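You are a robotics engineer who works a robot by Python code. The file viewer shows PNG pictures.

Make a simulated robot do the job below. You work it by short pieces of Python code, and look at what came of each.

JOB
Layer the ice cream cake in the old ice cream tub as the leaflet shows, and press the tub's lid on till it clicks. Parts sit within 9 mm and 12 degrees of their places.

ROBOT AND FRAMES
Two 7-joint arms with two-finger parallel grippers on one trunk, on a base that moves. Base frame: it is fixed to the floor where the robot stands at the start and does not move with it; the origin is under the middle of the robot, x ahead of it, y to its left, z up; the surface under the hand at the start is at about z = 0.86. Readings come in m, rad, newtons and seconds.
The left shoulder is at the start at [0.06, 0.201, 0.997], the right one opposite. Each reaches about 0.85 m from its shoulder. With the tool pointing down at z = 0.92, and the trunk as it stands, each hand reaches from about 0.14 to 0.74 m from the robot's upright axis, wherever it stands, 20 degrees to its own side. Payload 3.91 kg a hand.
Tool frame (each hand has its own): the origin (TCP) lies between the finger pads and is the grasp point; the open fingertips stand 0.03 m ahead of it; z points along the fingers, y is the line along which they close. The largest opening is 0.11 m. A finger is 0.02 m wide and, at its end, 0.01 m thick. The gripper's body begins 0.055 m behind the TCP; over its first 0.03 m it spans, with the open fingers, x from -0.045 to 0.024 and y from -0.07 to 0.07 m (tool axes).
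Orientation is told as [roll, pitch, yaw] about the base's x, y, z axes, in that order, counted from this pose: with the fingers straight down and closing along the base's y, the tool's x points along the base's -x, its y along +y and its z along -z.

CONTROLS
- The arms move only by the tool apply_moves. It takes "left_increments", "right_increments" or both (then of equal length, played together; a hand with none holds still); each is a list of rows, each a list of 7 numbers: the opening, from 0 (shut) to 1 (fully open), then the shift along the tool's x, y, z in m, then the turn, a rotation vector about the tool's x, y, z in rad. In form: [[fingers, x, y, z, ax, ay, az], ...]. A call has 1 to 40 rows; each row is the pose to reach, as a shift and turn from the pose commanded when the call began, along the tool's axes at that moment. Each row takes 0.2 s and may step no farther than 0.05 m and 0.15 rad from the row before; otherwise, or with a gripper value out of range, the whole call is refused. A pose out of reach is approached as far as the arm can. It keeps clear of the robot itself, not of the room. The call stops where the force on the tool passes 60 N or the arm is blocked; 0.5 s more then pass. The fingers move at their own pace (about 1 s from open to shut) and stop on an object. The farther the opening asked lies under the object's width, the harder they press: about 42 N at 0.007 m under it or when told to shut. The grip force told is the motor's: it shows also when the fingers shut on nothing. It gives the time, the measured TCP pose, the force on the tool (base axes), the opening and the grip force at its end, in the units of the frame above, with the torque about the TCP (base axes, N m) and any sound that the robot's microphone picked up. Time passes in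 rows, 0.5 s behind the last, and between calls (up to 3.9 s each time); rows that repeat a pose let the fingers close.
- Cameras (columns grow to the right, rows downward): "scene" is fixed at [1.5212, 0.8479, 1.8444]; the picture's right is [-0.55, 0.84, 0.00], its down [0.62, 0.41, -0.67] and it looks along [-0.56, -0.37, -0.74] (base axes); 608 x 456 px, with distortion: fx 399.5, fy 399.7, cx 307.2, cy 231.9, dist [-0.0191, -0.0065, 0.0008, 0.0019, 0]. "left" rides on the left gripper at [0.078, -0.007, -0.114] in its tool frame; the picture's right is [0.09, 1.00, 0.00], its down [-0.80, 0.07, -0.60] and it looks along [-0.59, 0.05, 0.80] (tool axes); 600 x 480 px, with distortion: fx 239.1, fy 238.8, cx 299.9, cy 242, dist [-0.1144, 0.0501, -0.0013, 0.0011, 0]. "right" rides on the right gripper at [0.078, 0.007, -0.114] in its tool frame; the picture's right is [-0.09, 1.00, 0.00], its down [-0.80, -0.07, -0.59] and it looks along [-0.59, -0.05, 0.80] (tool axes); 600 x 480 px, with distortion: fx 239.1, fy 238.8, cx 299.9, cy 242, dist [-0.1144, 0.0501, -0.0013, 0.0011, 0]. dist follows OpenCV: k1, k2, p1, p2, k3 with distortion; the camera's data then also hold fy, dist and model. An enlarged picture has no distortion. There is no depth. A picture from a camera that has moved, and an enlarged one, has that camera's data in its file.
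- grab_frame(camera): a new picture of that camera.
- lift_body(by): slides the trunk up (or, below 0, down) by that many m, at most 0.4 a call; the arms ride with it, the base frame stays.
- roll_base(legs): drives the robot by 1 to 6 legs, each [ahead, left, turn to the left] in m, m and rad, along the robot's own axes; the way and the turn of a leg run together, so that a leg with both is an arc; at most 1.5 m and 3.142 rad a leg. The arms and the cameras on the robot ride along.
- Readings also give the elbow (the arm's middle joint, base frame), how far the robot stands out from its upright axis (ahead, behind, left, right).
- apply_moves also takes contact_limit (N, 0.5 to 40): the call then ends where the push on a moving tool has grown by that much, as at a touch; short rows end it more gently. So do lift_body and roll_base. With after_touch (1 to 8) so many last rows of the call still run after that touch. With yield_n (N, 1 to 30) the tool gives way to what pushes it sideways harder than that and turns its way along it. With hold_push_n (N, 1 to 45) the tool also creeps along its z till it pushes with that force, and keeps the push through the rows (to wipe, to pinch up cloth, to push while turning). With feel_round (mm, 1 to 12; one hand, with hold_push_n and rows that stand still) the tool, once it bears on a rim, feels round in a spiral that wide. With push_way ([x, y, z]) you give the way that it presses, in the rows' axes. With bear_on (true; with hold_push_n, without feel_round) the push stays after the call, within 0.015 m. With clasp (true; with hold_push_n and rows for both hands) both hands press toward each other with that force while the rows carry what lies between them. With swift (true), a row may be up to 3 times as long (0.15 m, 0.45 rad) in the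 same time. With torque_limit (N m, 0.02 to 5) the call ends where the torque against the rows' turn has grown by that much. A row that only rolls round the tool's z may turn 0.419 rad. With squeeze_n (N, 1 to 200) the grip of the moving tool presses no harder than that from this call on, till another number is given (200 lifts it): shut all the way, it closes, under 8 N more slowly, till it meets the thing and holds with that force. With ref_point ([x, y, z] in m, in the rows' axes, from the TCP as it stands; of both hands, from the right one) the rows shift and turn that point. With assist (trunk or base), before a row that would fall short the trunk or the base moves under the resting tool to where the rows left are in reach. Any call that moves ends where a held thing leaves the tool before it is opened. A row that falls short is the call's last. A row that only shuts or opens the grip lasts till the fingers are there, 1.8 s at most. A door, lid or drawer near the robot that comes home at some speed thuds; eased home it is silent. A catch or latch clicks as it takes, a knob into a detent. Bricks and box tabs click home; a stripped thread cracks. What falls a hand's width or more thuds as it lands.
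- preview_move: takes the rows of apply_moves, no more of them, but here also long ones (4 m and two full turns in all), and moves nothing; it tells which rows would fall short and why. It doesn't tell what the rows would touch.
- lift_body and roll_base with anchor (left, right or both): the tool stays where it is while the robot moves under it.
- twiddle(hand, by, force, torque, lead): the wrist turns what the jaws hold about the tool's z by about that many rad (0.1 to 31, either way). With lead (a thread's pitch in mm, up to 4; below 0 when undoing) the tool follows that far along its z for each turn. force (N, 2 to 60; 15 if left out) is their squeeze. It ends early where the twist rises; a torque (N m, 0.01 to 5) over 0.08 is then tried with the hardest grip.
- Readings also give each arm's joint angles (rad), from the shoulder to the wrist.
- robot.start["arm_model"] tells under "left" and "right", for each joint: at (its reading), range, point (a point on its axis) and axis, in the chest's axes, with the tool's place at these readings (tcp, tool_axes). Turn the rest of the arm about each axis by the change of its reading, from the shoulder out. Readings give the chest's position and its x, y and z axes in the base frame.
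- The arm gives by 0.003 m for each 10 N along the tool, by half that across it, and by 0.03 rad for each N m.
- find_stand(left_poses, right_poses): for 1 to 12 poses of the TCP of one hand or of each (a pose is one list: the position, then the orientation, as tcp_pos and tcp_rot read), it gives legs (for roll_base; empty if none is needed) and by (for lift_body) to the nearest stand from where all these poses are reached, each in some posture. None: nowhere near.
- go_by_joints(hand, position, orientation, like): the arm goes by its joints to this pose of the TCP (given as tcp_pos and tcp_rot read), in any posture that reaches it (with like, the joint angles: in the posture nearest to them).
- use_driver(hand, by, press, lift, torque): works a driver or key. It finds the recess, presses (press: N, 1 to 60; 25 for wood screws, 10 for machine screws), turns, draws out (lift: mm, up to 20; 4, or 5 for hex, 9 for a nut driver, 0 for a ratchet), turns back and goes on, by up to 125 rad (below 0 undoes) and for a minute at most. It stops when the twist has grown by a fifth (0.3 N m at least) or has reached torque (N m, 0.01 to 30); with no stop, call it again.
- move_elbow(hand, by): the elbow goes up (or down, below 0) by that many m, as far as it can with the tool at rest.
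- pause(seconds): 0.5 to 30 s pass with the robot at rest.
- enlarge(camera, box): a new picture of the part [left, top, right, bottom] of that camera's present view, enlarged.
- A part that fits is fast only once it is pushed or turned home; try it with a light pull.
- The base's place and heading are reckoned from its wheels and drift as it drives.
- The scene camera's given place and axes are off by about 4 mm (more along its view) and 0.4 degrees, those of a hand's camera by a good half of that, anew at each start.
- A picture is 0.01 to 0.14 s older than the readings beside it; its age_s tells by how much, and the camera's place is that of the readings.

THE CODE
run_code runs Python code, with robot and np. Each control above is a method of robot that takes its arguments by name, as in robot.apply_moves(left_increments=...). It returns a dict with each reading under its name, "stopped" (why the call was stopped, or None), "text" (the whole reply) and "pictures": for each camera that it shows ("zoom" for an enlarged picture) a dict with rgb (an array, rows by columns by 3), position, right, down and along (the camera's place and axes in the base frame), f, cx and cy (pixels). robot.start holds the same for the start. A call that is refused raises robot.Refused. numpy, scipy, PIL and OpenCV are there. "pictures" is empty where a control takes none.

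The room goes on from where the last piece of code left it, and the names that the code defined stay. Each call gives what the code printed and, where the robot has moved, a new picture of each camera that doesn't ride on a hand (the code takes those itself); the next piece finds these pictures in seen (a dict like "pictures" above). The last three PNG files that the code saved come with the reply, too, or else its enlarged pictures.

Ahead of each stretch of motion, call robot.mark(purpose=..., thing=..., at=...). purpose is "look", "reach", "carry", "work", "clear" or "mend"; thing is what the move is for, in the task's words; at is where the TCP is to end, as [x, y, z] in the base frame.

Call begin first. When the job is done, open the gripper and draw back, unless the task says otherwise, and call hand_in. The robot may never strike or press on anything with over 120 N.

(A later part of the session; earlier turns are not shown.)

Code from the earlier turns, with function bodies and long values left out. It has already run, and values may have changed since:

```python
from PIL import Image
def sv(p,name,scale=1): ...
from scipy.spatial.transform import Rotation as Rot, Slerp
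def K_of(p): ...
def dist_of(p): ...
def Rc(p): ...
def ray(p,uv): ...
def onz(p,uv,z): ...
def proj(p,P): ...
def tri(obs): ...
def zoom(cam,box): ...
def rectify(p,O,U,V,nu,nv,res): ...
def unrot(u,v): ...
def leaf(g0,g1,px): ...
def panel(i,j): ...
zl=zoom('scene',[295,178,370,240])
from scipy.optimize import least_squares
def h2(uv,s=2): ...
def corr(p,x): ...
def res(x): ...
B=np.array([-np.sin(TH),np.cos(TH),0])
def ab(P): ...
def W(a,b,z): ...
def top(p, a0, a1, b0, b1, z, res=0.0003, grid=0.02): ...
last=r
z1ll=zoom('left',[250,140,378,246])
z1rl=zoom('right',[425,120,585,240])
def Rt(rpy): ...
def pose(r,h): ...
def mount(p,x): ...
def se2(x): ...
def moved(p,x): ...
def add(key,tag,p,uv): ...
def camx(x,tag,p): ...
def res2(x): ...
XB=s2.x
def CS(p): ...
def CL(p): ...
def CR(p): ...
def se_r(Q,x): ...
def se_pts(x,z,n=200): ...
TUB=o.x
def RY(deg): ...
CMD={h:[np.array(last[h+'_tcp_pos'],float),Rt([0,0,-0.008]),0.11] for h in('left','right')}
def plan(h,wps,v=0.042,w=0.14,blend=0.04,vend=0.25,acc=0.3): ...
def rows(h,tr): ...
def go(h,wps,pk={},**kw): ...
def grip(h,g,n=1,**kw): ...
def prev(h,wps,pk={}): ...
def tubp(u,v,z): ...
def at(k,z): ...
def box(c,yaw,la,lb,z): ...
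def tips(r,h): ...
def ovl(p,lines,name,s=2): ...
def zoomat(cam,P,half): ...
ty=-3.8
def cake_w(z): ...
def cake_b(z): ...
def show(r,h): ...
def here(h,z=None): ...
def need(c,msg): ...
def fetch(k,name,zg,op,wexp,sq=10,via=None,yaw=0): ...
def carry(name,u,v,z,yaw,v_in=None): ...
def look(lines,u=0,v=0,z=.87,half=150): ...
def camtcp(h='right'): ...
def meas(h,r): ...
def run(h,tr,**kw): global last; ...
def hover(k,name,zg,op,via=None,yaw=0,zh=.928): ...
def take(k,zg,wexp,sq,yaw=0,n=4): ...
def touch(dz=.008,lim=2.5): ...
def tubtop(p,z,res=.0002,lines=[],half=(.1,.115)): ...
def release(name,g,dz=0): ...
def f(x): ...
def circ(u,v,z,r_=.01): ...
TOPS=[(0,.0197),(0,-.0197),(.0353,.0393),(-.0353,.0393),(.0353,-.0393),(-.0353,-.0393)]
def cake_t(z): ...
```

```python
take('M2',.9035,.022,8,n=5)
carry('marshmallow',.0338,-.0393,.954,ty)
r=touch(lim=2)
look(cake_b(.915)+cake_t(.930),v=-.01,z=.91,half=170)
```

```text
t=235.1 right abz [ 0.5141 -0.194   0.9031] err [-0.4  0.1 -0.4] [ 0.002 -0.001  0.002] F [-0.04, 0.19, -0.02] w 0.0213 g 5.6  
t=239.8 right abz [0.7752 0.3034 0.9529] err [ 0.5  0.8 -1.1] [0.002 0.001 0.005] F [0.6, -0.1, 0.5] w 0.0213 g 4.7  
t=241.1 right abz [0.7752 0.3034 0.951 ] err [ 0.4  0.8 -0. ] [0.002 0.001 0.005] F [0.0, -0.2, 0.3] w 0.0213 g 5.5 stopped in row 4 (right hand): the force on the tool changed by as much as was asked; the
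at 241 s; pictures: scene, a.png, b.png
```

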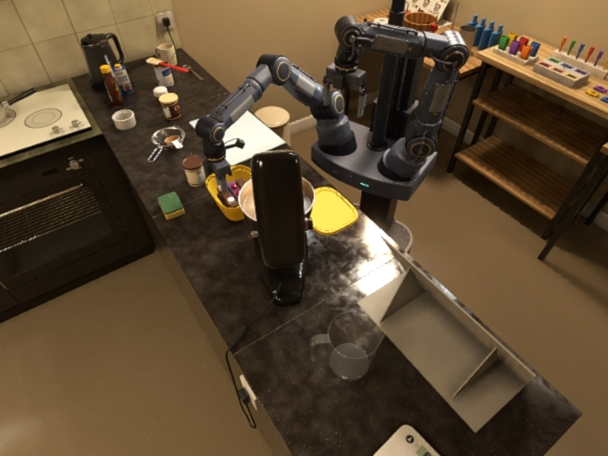

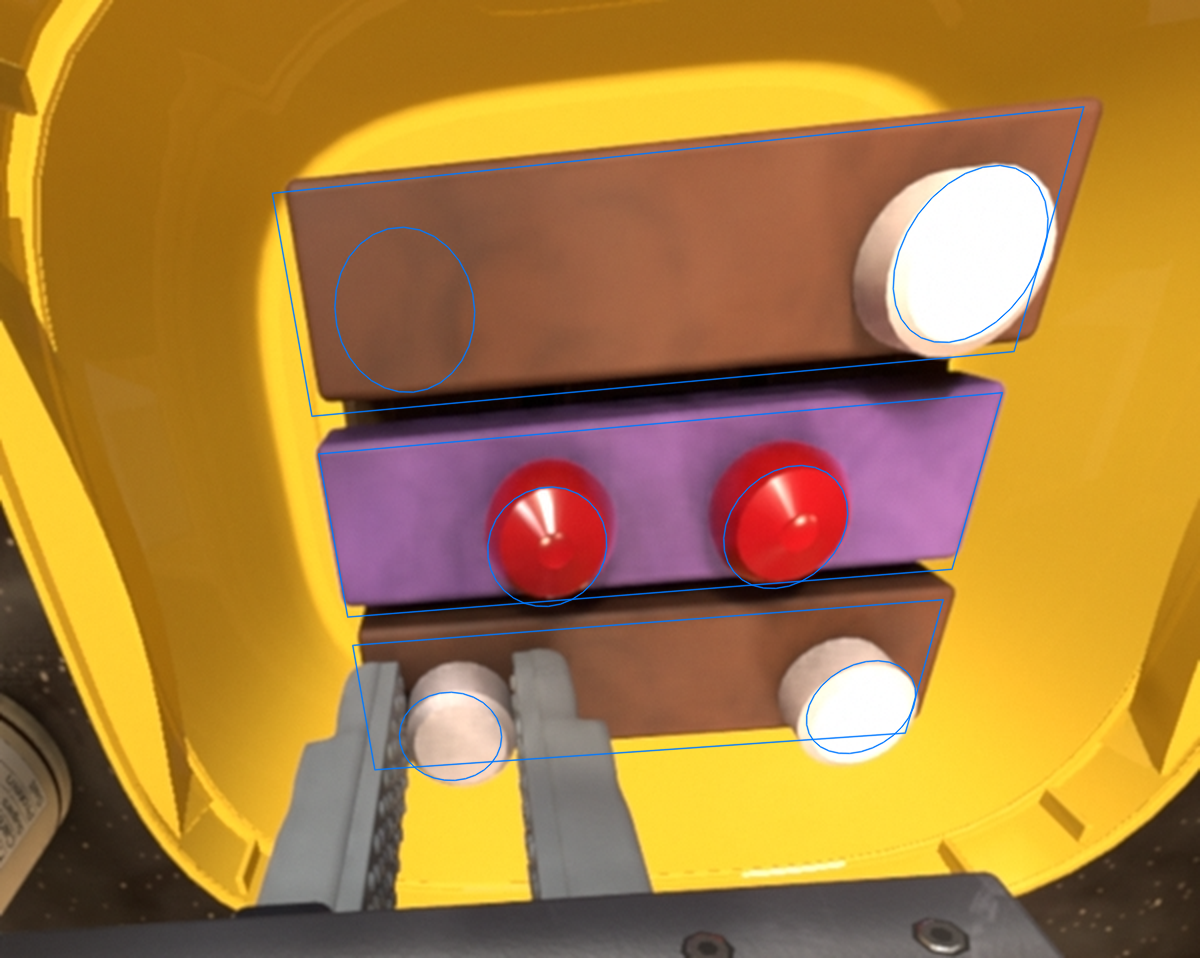

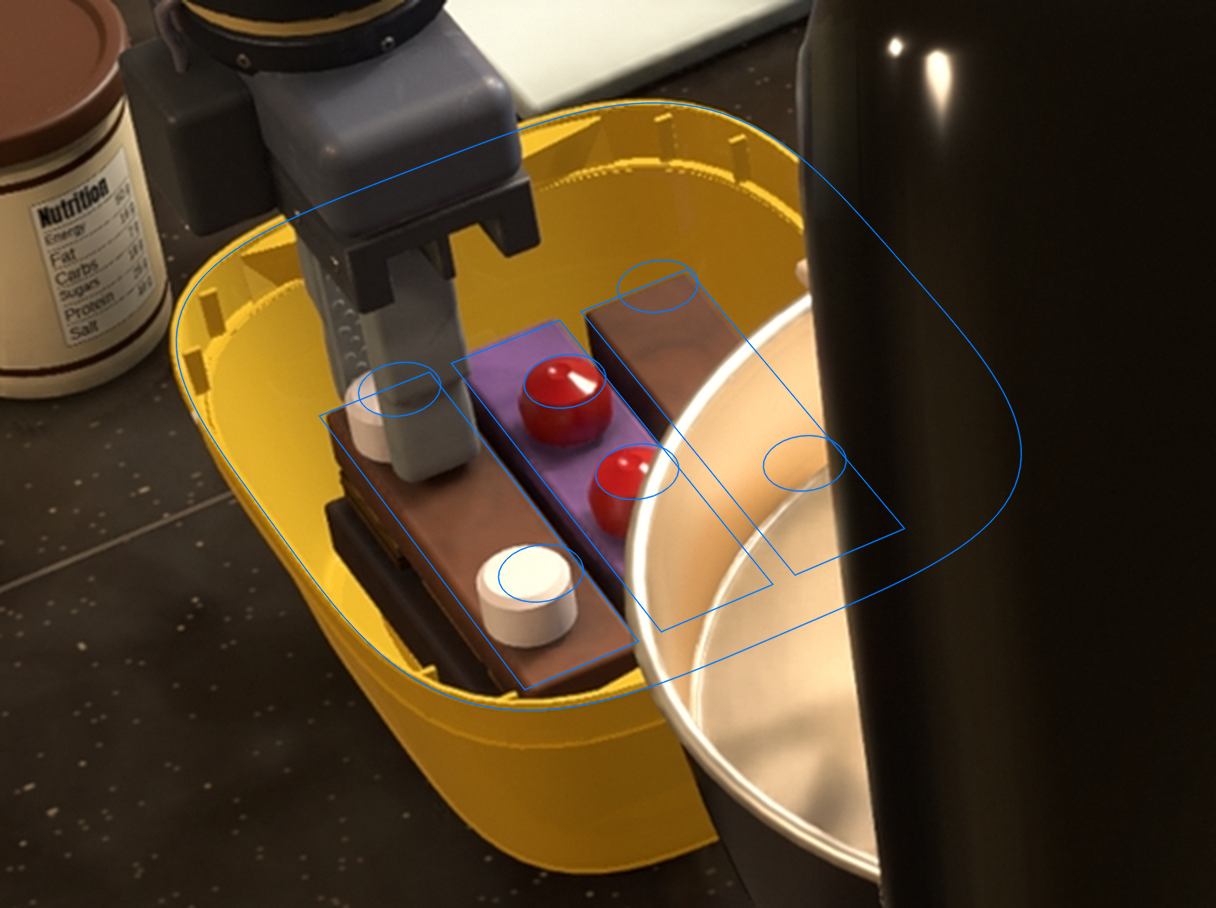

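```python
release('marshmallow',.032)
hover('M1','marshmallow',.9035,.032)
```

```text
t=241.6 right abz [0.7758 0.3041 0.9501] err [ 1.   1.4 -0.2] [0.002 0.001 0.005] F [-0.18, -0.35, 0.12] w 0.0323 g 0.3  
t=246.1 right abz [ 0.435  -0.1942  0.9298] err [ 0.7 -0.3  1.8] [-0.002 -0.003  0.002] F [0.7, -0.6, 0.9] w 0.0323 g 0.1
at 246 s; pictures: scene, a.png, b.png
```

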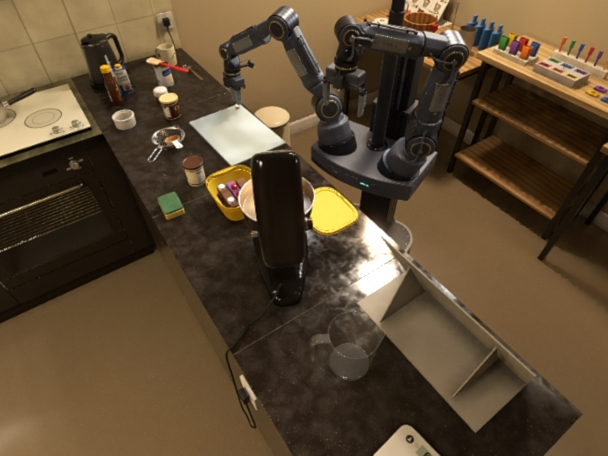

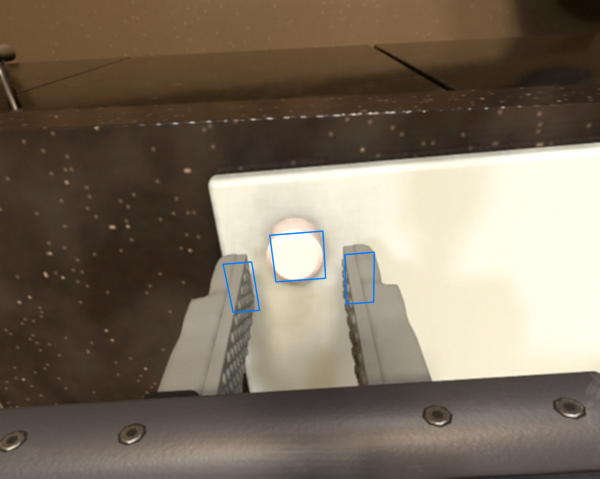

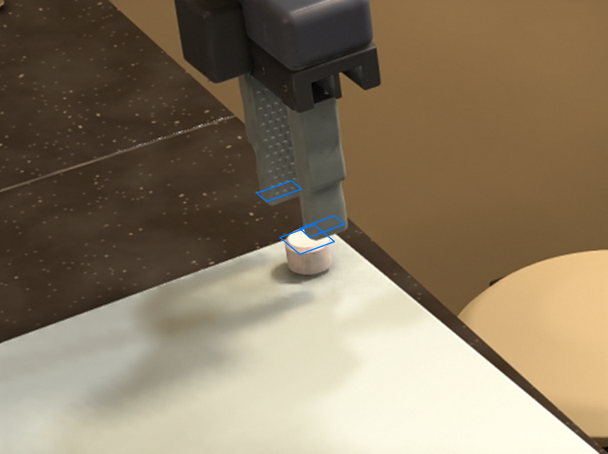

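```python
take('M1',.9035,.022,8,n=5)
carry('marshmallow',-.0358,-.0393,.954,ty)
r=touch(lim=2)
look(cake_b(.915)+cake_t(.930),v=-.01,z=.91,half=170)
zL=zoomat('left',W(.519,.5557,.865),68)
Image.fromarray(top(zL,.42,.62,.44,.67,0.866,res=.0002,grid=.01)).save('c.png')
```

```text
t=249.2 right abz [ 0.4358 -0.1938  0.9039] err [1.4 0.1 0.4] [0.002 0.002 0.002] F [0.03, 0.14, 0.01] w 0.0213 g 8.0  
t=253.8 right abz [0.7062 0.309  0.953 ] err [ 0.9  1.8 -1. ] [0.003 0.002 0.001] F [0.0, 0.8, -0.2] w 0.0213 g 7.5  
t=255.0 right abz [0.7064 0.3082 0.9518] err [ 1.   0.8 -0. ] [0.003 0.002 0.001] F [0.0, -0.4, 1.6] w 0.0213 g 7.7 stopped in row 4 (right hand): the force on the tool changed by as much as was asked; the
at 255 s; pictures: scene, a.png, b.png, c.png
```

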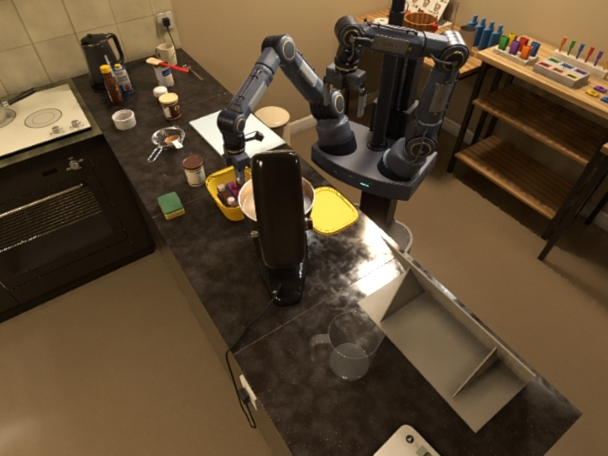

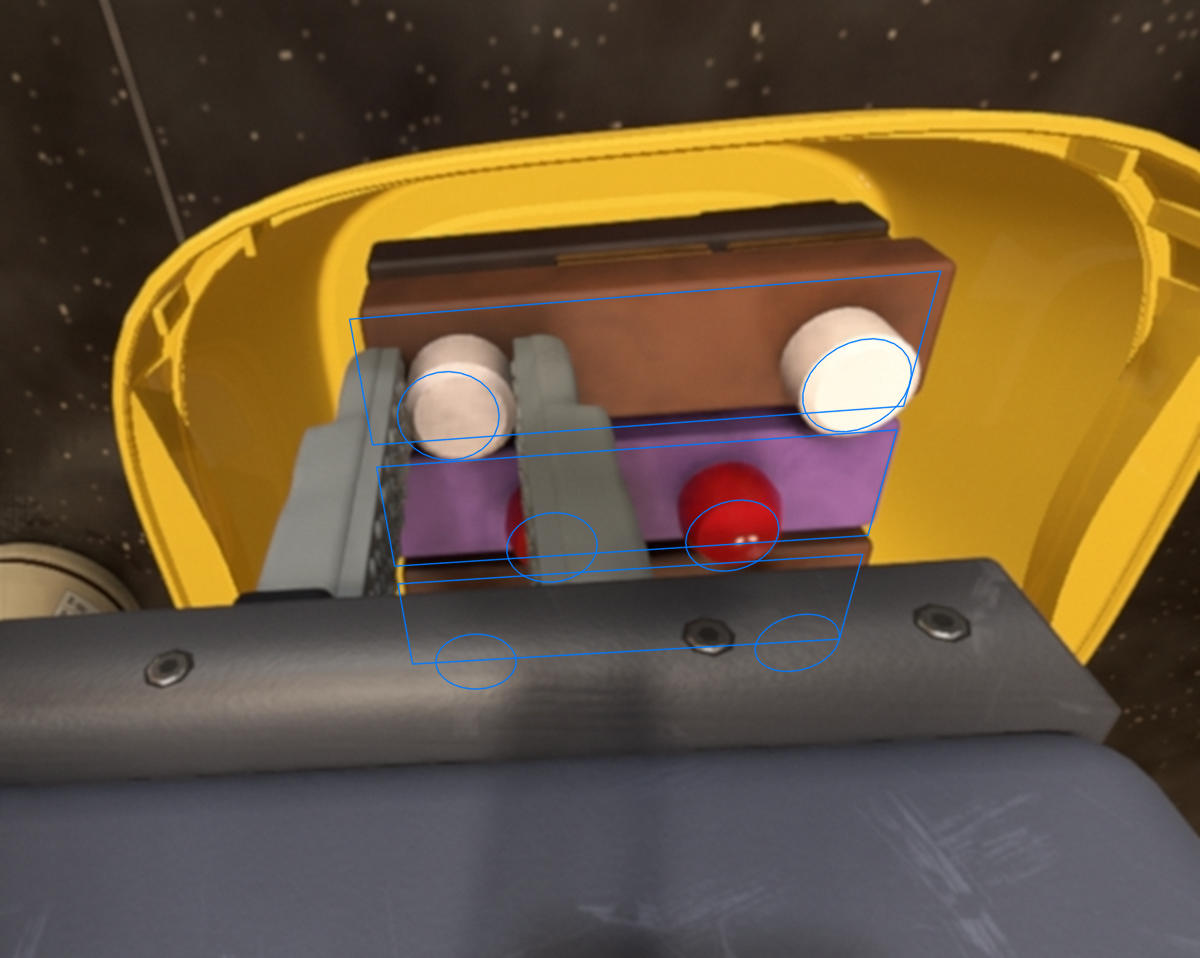

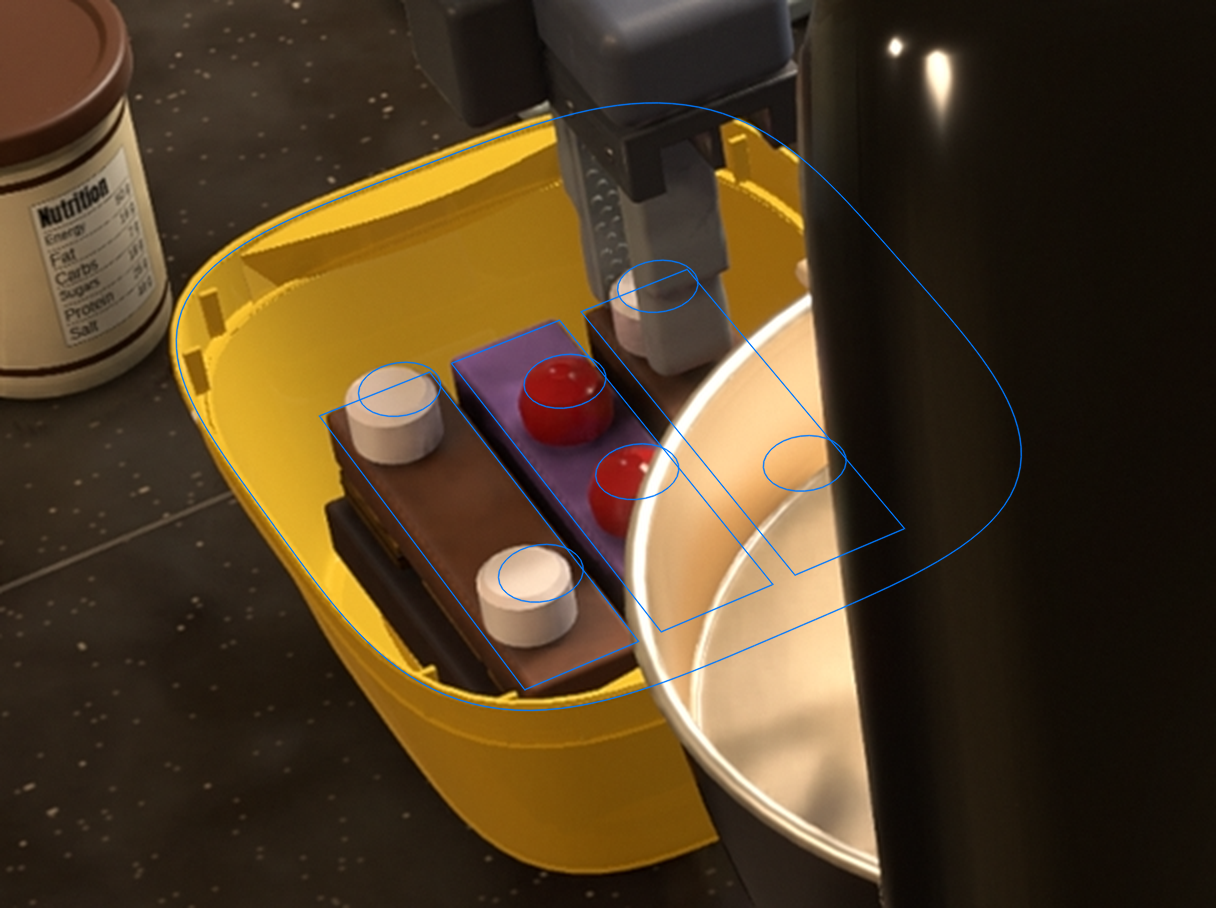

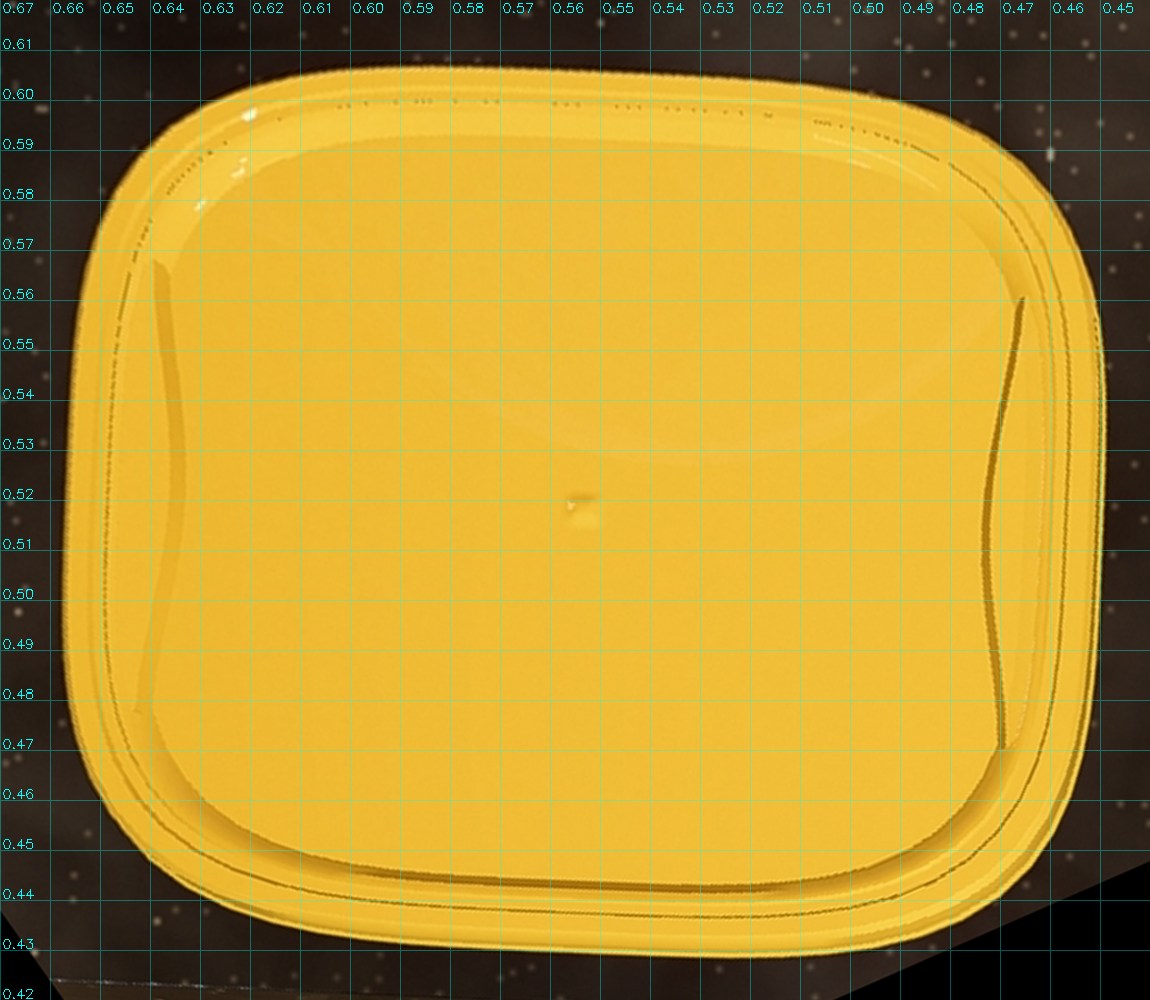

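```python
cl_=camx(XB,'L1',z1ll);cr_=camx(XB,'R1',z1rl);cs_=CS(zl)
def fit(sets,x0):
    def f(x): return se_r(np.vstack([ab(onz(p,h2(u),x[6])) for p,u in sets]),x)*1000
    o=least_squares(f,x0,x_scale=[.01,.01,.1,.01,.01,1,.01]);print(o.x,np.degrees(o.x[2]).round(2),np.abs(o.fun).max().round(2));return o.x
# thin step line on top of the ridge
LS=fit([(cl_,[(440,118),(350,143),(285,200),(215,335),(165,480),(148,570),(175,660),(250,720),(400,790),(580,861),(720,880),(800,848),(900,735),(1000,585),(1030,490),(1000,390),(920,322),(750,237),(560,147)]),
(cr_,[(610,124),(520,140),(750,152),(900,206),(1020,258),(1080,310),(1090,370),(110,660),(140,730),(250,785),(400,830),(170,520)]),
(cs_,[(500,139),(600,160),(720,247),(850,370),(925,448),(954,530),(915,600),(800,675),(660,743),(530,771),(420,748),(340,690),(400,165)])],[.518,.555,-.04,.08,.096,3.7,.869])
LI=fit([(cl_,[(460,156),(380,175),(560,176),(700,243),(850,313),(940,370),(995,450),(690,856),(600,840),(450,781),(300,714),(200,645),(770,843)]),
(cr_,[(600,162),(500,184),(700,175),(850,230),(960,275),(1020,330),(520,824),(400,800),(250,757),(170,715),(620,805)]),
(cs_,[(500,181),(590,198),(660,240),(760,327),(860,422),(912,510)])],[.518,.555,-.04,.075,.09,3.7,.863])
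z_=zoomat('scene',W(.44,.557,.865),14);sv(z_,'a.png',2)
z_2=zoomat('left',W(.44,.557,.865),25);sv(z_2,'b.png',2)
z_3=zoomat('scene',W(.56,.64,.865),16);sv(z_3,'c.png',2)
```

```text
[ 0.518   0.5553 -0.0452  0.0803  0.0952  3.8214  0.8675] -2.59 2.2
[ 0.5186  0.5566 -0.0452  0.074   0.0895  3.6514  0.8641] -2.59 1.59
at 255 s; pictures: a.png, b.png, c.png
```

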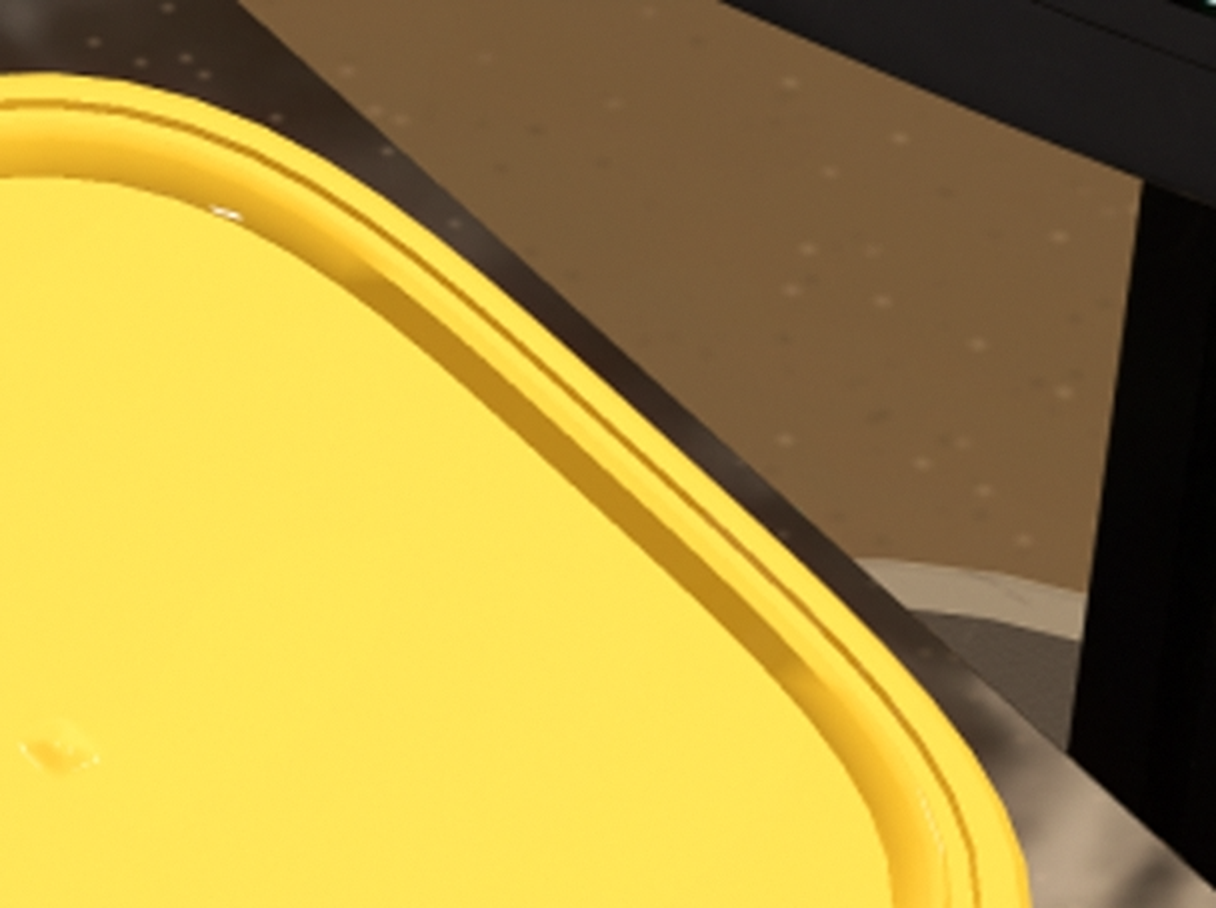

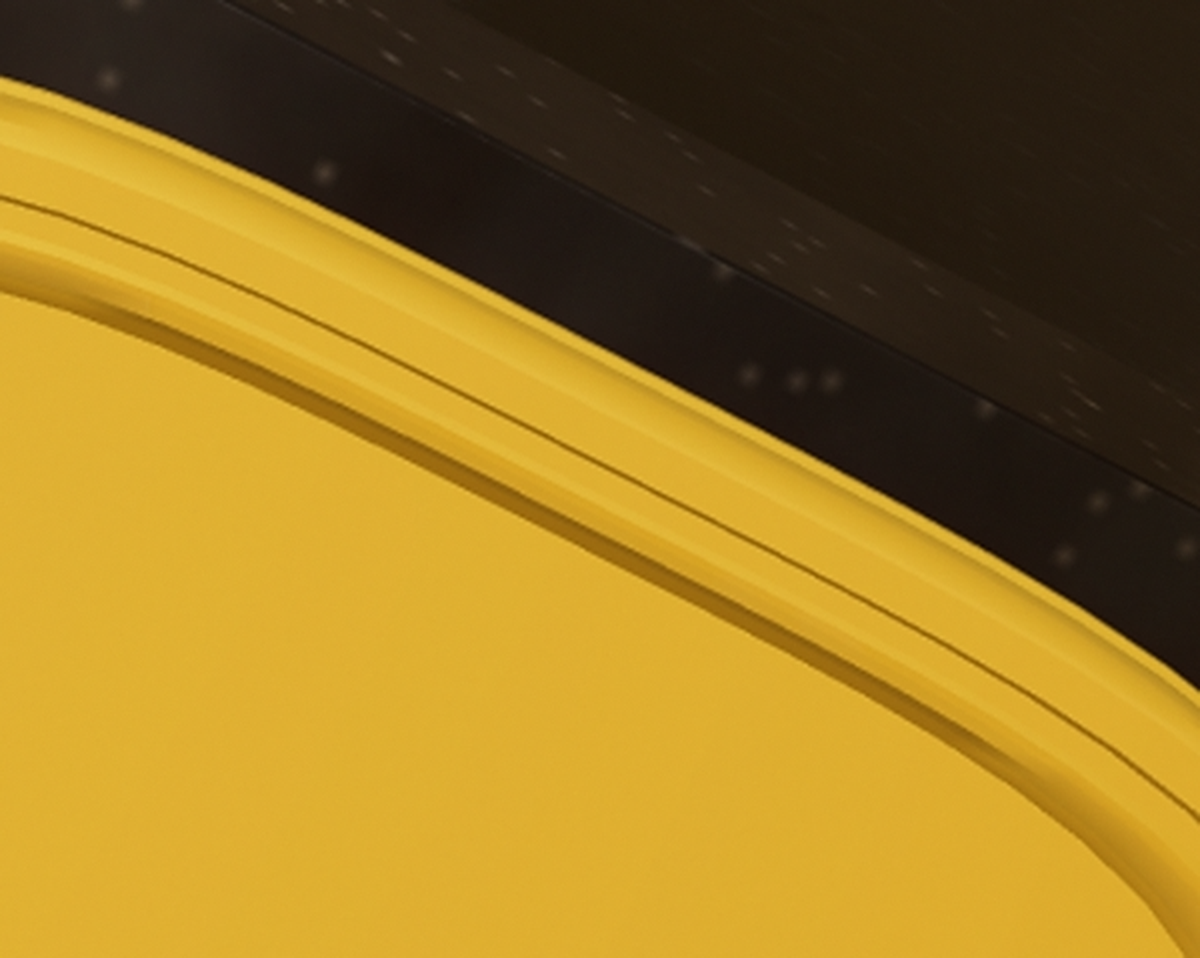

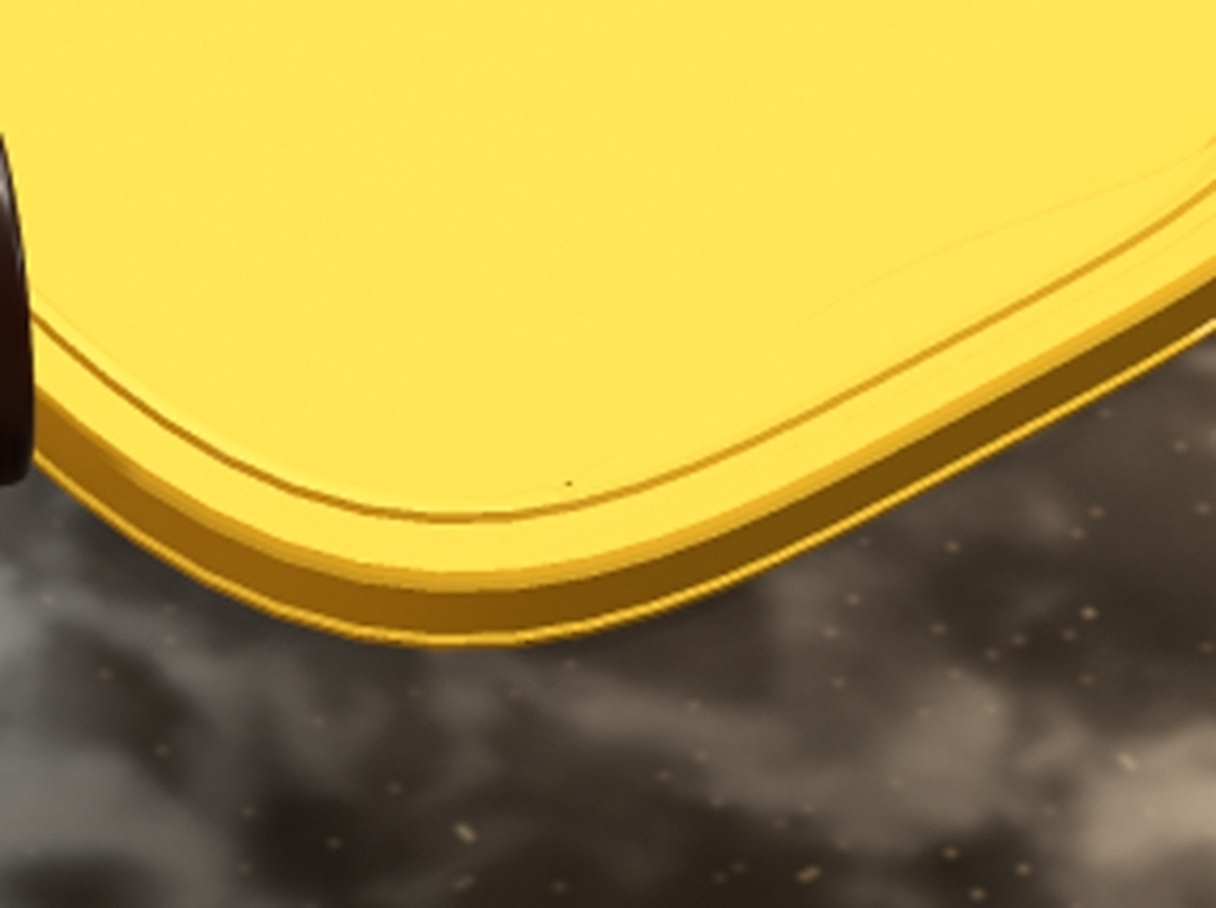

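```python
LID=np.array([.5182,.5555,np.radians(-2.55)])
def lidp(u,v,z,L=None):
    L=LID if L is None else L;c,s_=np.cos(L[2]),np.sin(L[2]);return np.array([L[0]+c*u-s_*v,L[1]+s_*u+c*v,z])
def RL(yaw,roll,side=-90):
    Bv=Rot.from_euler('z',np.radians(yaw)).apply(B)
    return Rot.from_rotvec(-np.radians(roll)*Bv).as_matrix()@RY(yaw+side)
TIP=.0308
def tcp_for(tip_abz,R,w):
    y=R[:,1]*np.sign(R[2,1])   # closing axis, toward the upper (inner) finger
    return ab(W(*tip_abz)-y*w/2-R[:,2]*TIP)
ly=np.degrees(LID[2])
CMD['left']=[np.array(last['left_tcp_pos'],float),Rt([0.001,0.001,-0.008]),.11]
print(ab(CMD['left'][0]))
for side in(-90,90):
    R=RL(ly,38,side);R2_=RL(ty,38,side)
    print(side,tcp_for(lidp(-.068,0,.864),R,.046))
    prev('left',[(tcp_for(lidp(-.068,0,.93),R,.046),R,.046),(tcp_for(lidp(-.068,0,.864),R,.046),R,.046),(tcp_for(lidp(-.095,0,.864),R,.046),R,.046),(tcp_for(lidp(-.095,0,.98),R,.013),R,.0),(tcp_for((.46,.36,.98),R2_,.013),R2_,.0),(tcp_for(tubp(-.074,0,.98),R2_,.013),R2_,.0),(tcp_for(tubp(-.074,0,.94),R2_,.013),R2_,.0)])
```

```text
[0.4005 0.4741 1.1985]
-90 [0.4132 0.5602 0.8741]
33 every row is in reach
90 [0.4132 0.5602 0.8741]
28 every row is in reach
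at 255 s; pictures: scene
```

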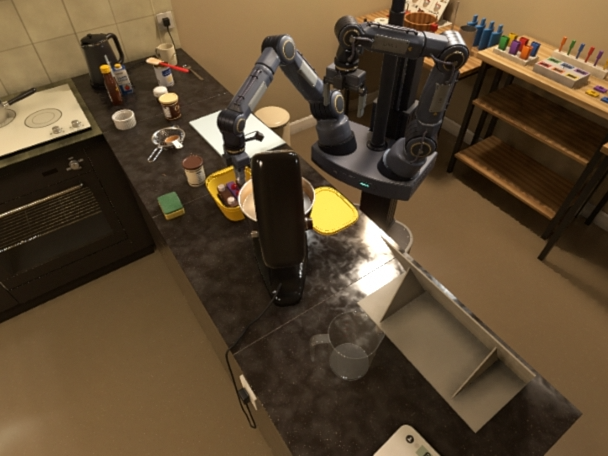

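```python
def run2(trl,trr,**kw):
    global last
    n=max(len(trl),len(trr));trl=trl+[trl[-1]]*(n-len(trl));trr=trr+[trr[-1]]*(n-len(trr))
    r=robot.apply_moves(left_increments=rows('left',trl),right_increments=rows('right',trr),**kw);last=r
    CMD['left']=list(trl[-1]);CMD['right']=list(trr[-1]);show(r,'left');show(r,'right');return r
release('marshmallow',.032)
RLg=RL(ly,38,90)
robot.mark(purpose='reach',thing="tub's lid",at=W(*tcp_for(lidp(-.068,0,.864),RLg,.046)).tolist())
trl=plan('left',[(tcp_for(lidp(-.068,0,.97),RLg,.046),RLg,.046),(tcp_for(lidp(-.068,0,.905),RLg,.046),RLg,.046)])
trr=plan('right',[(here('right',1.04),None,None),((.745,.14,1.065),ty,None)])
r=run2(trl,trr);print(r['left_joint angles'],r['left_elbow'])
zc=zoomat('right',W(*tubp(0,0,.92)),125)
ovl(zc,cake_b(.915)+cake_t(.930)+[se_pts(TUB,TUB[6])],'a.png')
def lidline(L,z=.8675): return se_pts([L[0],L[1],L[2],.0803,.0952,3.82],z)
ovl(zoomat('left',W(*lidp(-.06,0,.865)),170),[lidline(LID)]+tips(r,'left'),'b.png')
ovl(zoomat('scene',W(*lidp(-.07,0,.89)),36),[lidline(LID)]+tips(r,'left'),'c.png');
```

```text
t=255.8 right abz [0.7061 0.3079 0.952 ] err [0.7 0.4 0.9] [0.003 0.002 0.001] F [0.04, 0.08, -0.01] w 0.0319 g 0.1  
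t=260.4 left abz [0.4099 0.5633 0.9168] err [-3.3  3.2  1.7] [-0.001  0.001 -0.   ] F [-0.1, -0.1, -0.4] w 0.0461 g 0.0  
t=260.4 right abz [0.7476 0.1398 1.0665] err [ 2.6 -0.2  1.5] [0.003 0.002 0.001] F [-0.3, -0.4, -0.2] w 0.0319 g 0.0  
[-1.688, 0.564, -1.407, 2.531, -1.295, -0.243, 2.918] [0.2669, 0.4393, 1.3295]
at 260 s; pictures: scene, a.png, b.png, c.png
```

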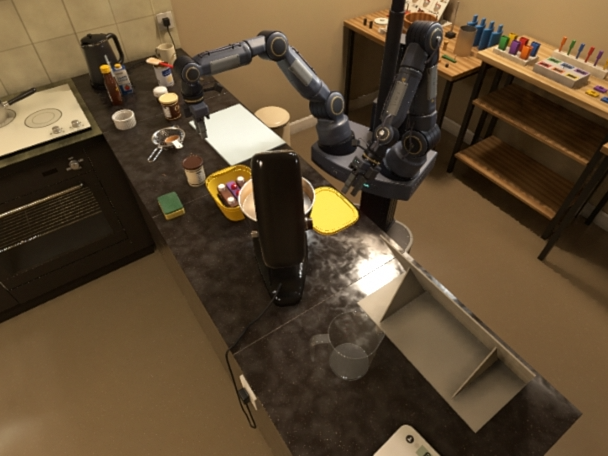

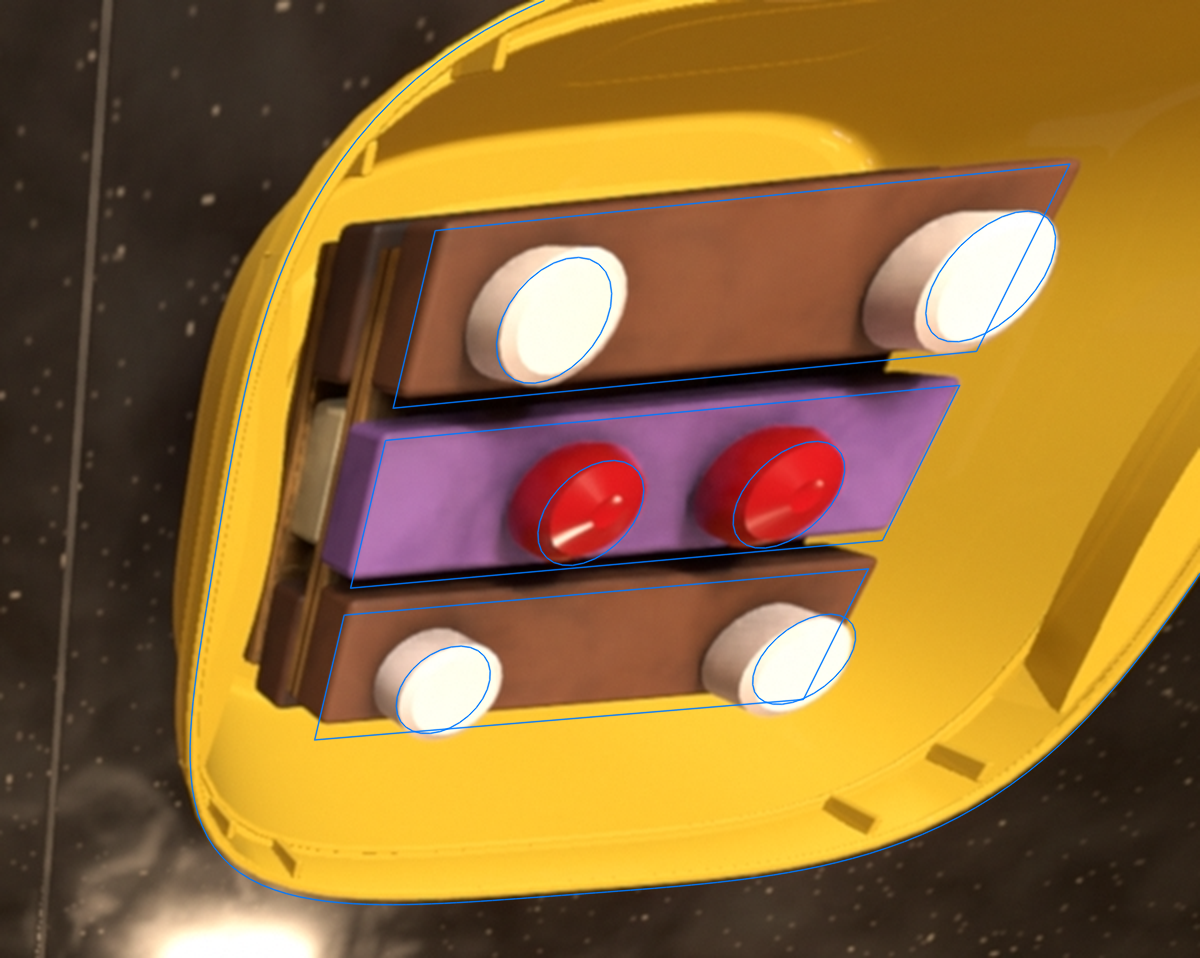

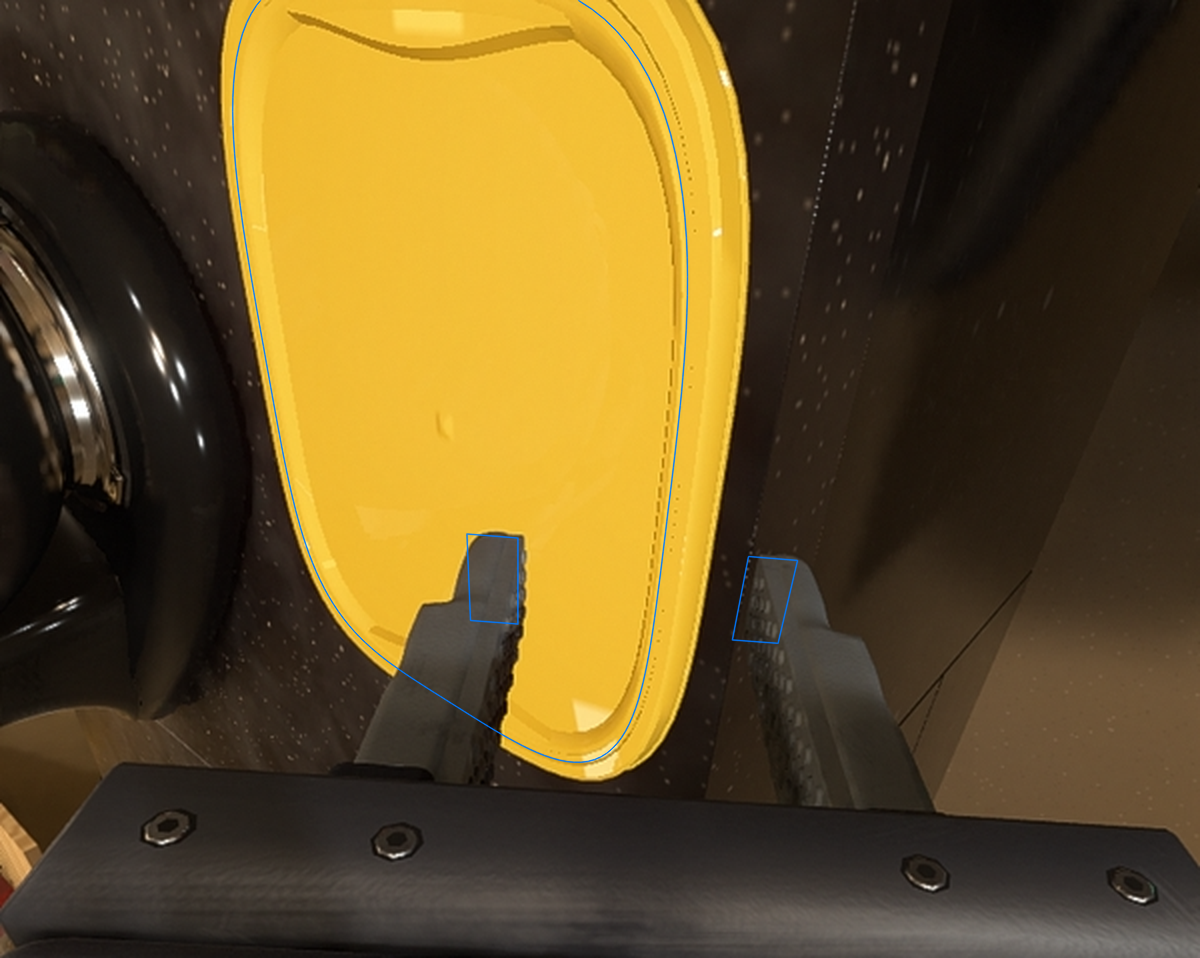

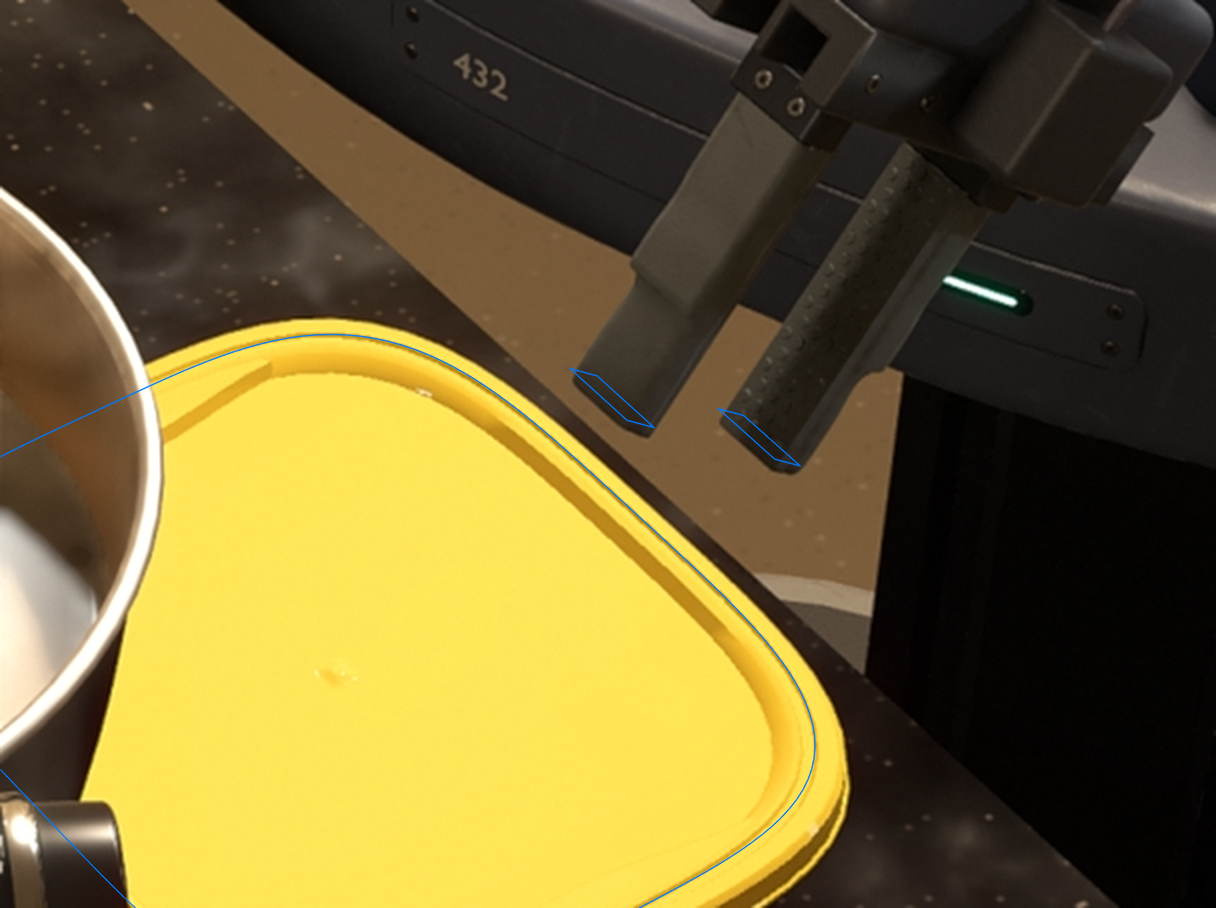

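```python
print(last['text'])
CMD['left'][0]=W(.4103,.5628,.916)
R=RLg;R2_=RL(ty,38,90)
w1=[(tcp_for(lidp(-.068,0,.864),R,.046),R,.046),(tcp_for(lidp(-.095,0,.864),R,.046),R,.046)]
prev('left',w1,pk=dict(v=.01,blend=0))
prev('left',w1+[(tcp_for(lidp(-.095,0,.864),R,.013),R,.0),(tcp_for(lidp(-.085,0,.93),R,.013),R,.0),(tcp_for((.46,.36,.98),R2_,.013),R2_,.0),(tcp_for(tubp(-.074,0,.98),R2_,.013),R2_,.0),(tcp_for(tubp(-.074,0,.94),R2_,.013),R2_,.0)],pk=dict(v=.025,blend=0.01))
AM=robot.start['arm_model']
def fk(h,q):
    m=AM[h];Rr=np.eye(3);t=np.zeros(3);pts=[]
    for i in range(7):
        ax=np.array(m['axis'][i]);ax=ax/np.linalg.norm(ax);p=np.array(m['point'][i]);pts.append(Rr@p+t)
        Ri=Rot.from_rotvec(ax*(q[i]-m['at'][i])).as_matrix();t=t+Rr@(p-Ri@p);Rr=Rr@Ri
    Cx=np.array(last['chest axes']).T;c=np.array(last['chest position'])
    return c+Cx@(Rr@np.array(m['tcp'])+t),Cx@Rr@np.array(m['tool_axes']).T,np.array([c+Cx@p for p in pts])
T,Rf,pts=fk('left',last['left_joint angles']);print(ab(T),Rot.from_matrix(Rf@RLg.T).as_rotvec(),ab(pts))
zl_=zoomat('left',W(*lidp(-.06,0,.865)),170);zs_=zoomat('scene',W(*lidp(-.07,0,.89)),36)
for z in(.858,.86,.862):print(z,ab(onz(zl_,h2([(835,110),(755,520),(708,790)]),z)).tolist(),ab(onz(zs_,h2([(410,260),(755,573)]),z)).tolist())
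```

```text
t: 260.4
left_tcp_pos: [0.5724, 0.3972, 0.9168]
left_tcp_rot: [-0.663, 0.001, 1.191]
left_force: [-0.1, -0.1, -0.4]
left_wrist_torque: [0.0, -0.02, -0.03]
left_width: 0.0461
left_grasp_force: 0.0
left_joint angles: [-1.688, 0.564, -1.407, 2.531, -1.295, -0.243, 2.918]
left_elbow: [0.2669, 0.4393, 1.3295]
right_tcp_pos: [0.752, -0.1138, 1.0665]
right_tcp_rot: [0.002, 0.003, -0.4]
right_force: [-0.3, -0.4, -0.2]
right_wrist_torque: [0.01, 0.02, 0.02]
right_width: 0.0319
right_grasp_force: 0.0
right_joint angles: [0.148, 0.532, -0.159, 0.908, -0.253, 1.606, 0.087]
right_elbow: [0.4512, -0.0164, 1.2597]
left joints allow a turn about the tool's z of: [0.698, -2.793]
right joints allow a turn about the tool's z of: [3.142, -3.316]
trunk travel left (down, up): [-0.441, 0.149]
robot x, y, heading: [0.226, 0.3117, -0.005]
stands out: [0.577, 0.287, 0.287, 0.48]
chest position: [0.2278, 0.3099, 0.9965]
chest axes: [[1.0, -0.0088, -0.0014], [0.0088, 1.0, 0.0008], [0.0014, -0.0008, 1.0]]
11 every row is in reach
27 every row is in reach
[0.4098 0.5645 0.9163] [-0.0007 -0.0008  0.0021] [[0.122  0.5256 0.8455]
 [0.1044 0.5778 0.9968]
 [0.1052 0.5557 1.0957]
 [0.1071 0.5042 1.3266]
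 [0.1636 0.5253 1.2469]
 [0.2837 0.57   1.0778]
 [0.3267 0.5681 1.0226]]
0.858 [[0.4168612217529737, 0.480260627033984, 0.858], [0.4202825702839042, 0.5551394577173717, 0.858], [0.42229802893747614, 0.638219535827089, 0.858]] [[0.41692287971330433, 0.4551349867778467, 0.8579999999999999], [0.4222859731007847, 0.5825952590121345, 0.858]]
0.86 [[0.41587303903786677, 0.48032846424887965, 0.86], [0.41924948517997307, 0.5542245717926488, 0.86], [0.42123849259442003, 0.6362142921276174, 0.86]] [[0.4184427621244517, 0.45686568856128823, 0.8599999999999999], [0.4237949197999482, 0.5840660606361308, 0.86]]
0.862 [[0.41488485632275973, 0.4803963014637753, 0.862], [0.4182164000760419, 0.553309685867926, 0.862], [0.4201789562513638, 0.6342090484281457, 0.862]] [[0.4199626445355991, 0.45859639034472977, 0.862], [0.4253038664991119, 0.585536862260127, 0.862]]
at 260 s; pictures: scene, 442_zoom.png, 443_zoom.png
```

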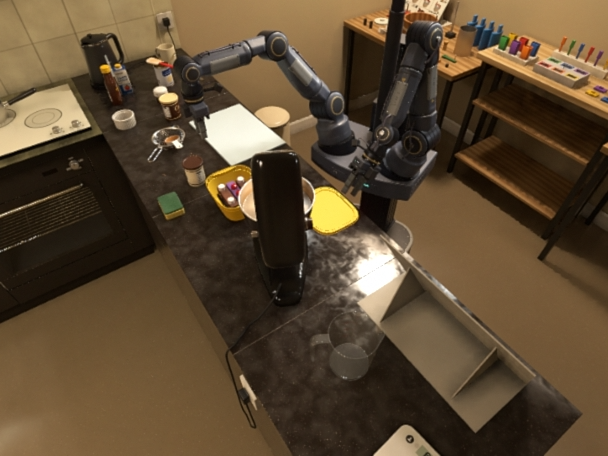

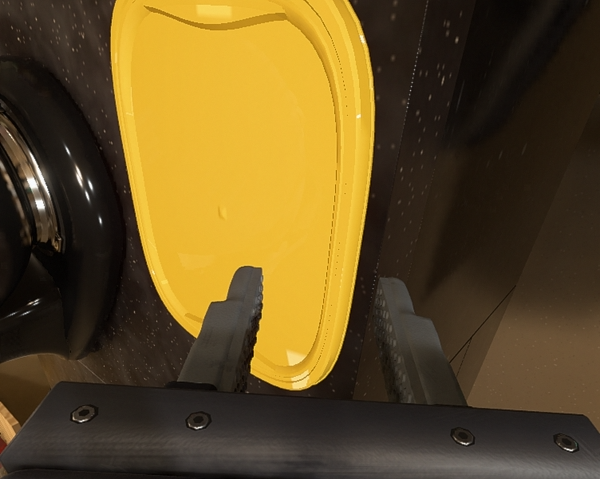

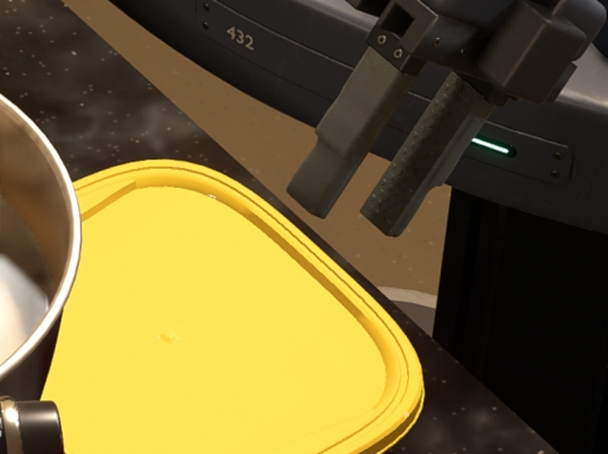

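```python
def tipnow(r,h='left'):
    T,R=pose(r,h);y=R[:,1]*np.sign(R[2,1]);return ab(T+y*r[h+'_width']/2+R[:,2]*TIP)
r=go('left',[(tcp_for(lidp(-.068,0,.859),RLg,.046),RLg,.046)],pk=dict(v=.005,vend=.08),contact_limit=2.5)
print(tipnow(r),r['left_joint angles'],r['left_wrist_torque'])
ovl(zoomat('left',W(*lidp(-.075,0,.865)),80),[lidline(LID)],'b.png')
ovl(zoomat('scene',W(*lidp(-.075,0,.87)),18),[lidline(LID)],'c.png');
```

```text
t=263.2 left abz [0.4142 0.5589 0.8794] err [ 1.6 -1.8  0.2] [ 0.001 -0.    -0.   ] F [0.3, 1.0, -0.1] w 0.0461 g 0.0 stopped in row 12 (left hand): the force on the tool changed by as much as was asked; the  
[0.4513 0.5573 0.8693] [-1.499, 0.777, -1.251, 2.562, -0.892, -0.461, 2.602] [0.05, -0.02, 0.0]
at 263 s; pictures: scene, b.png, c.png
```

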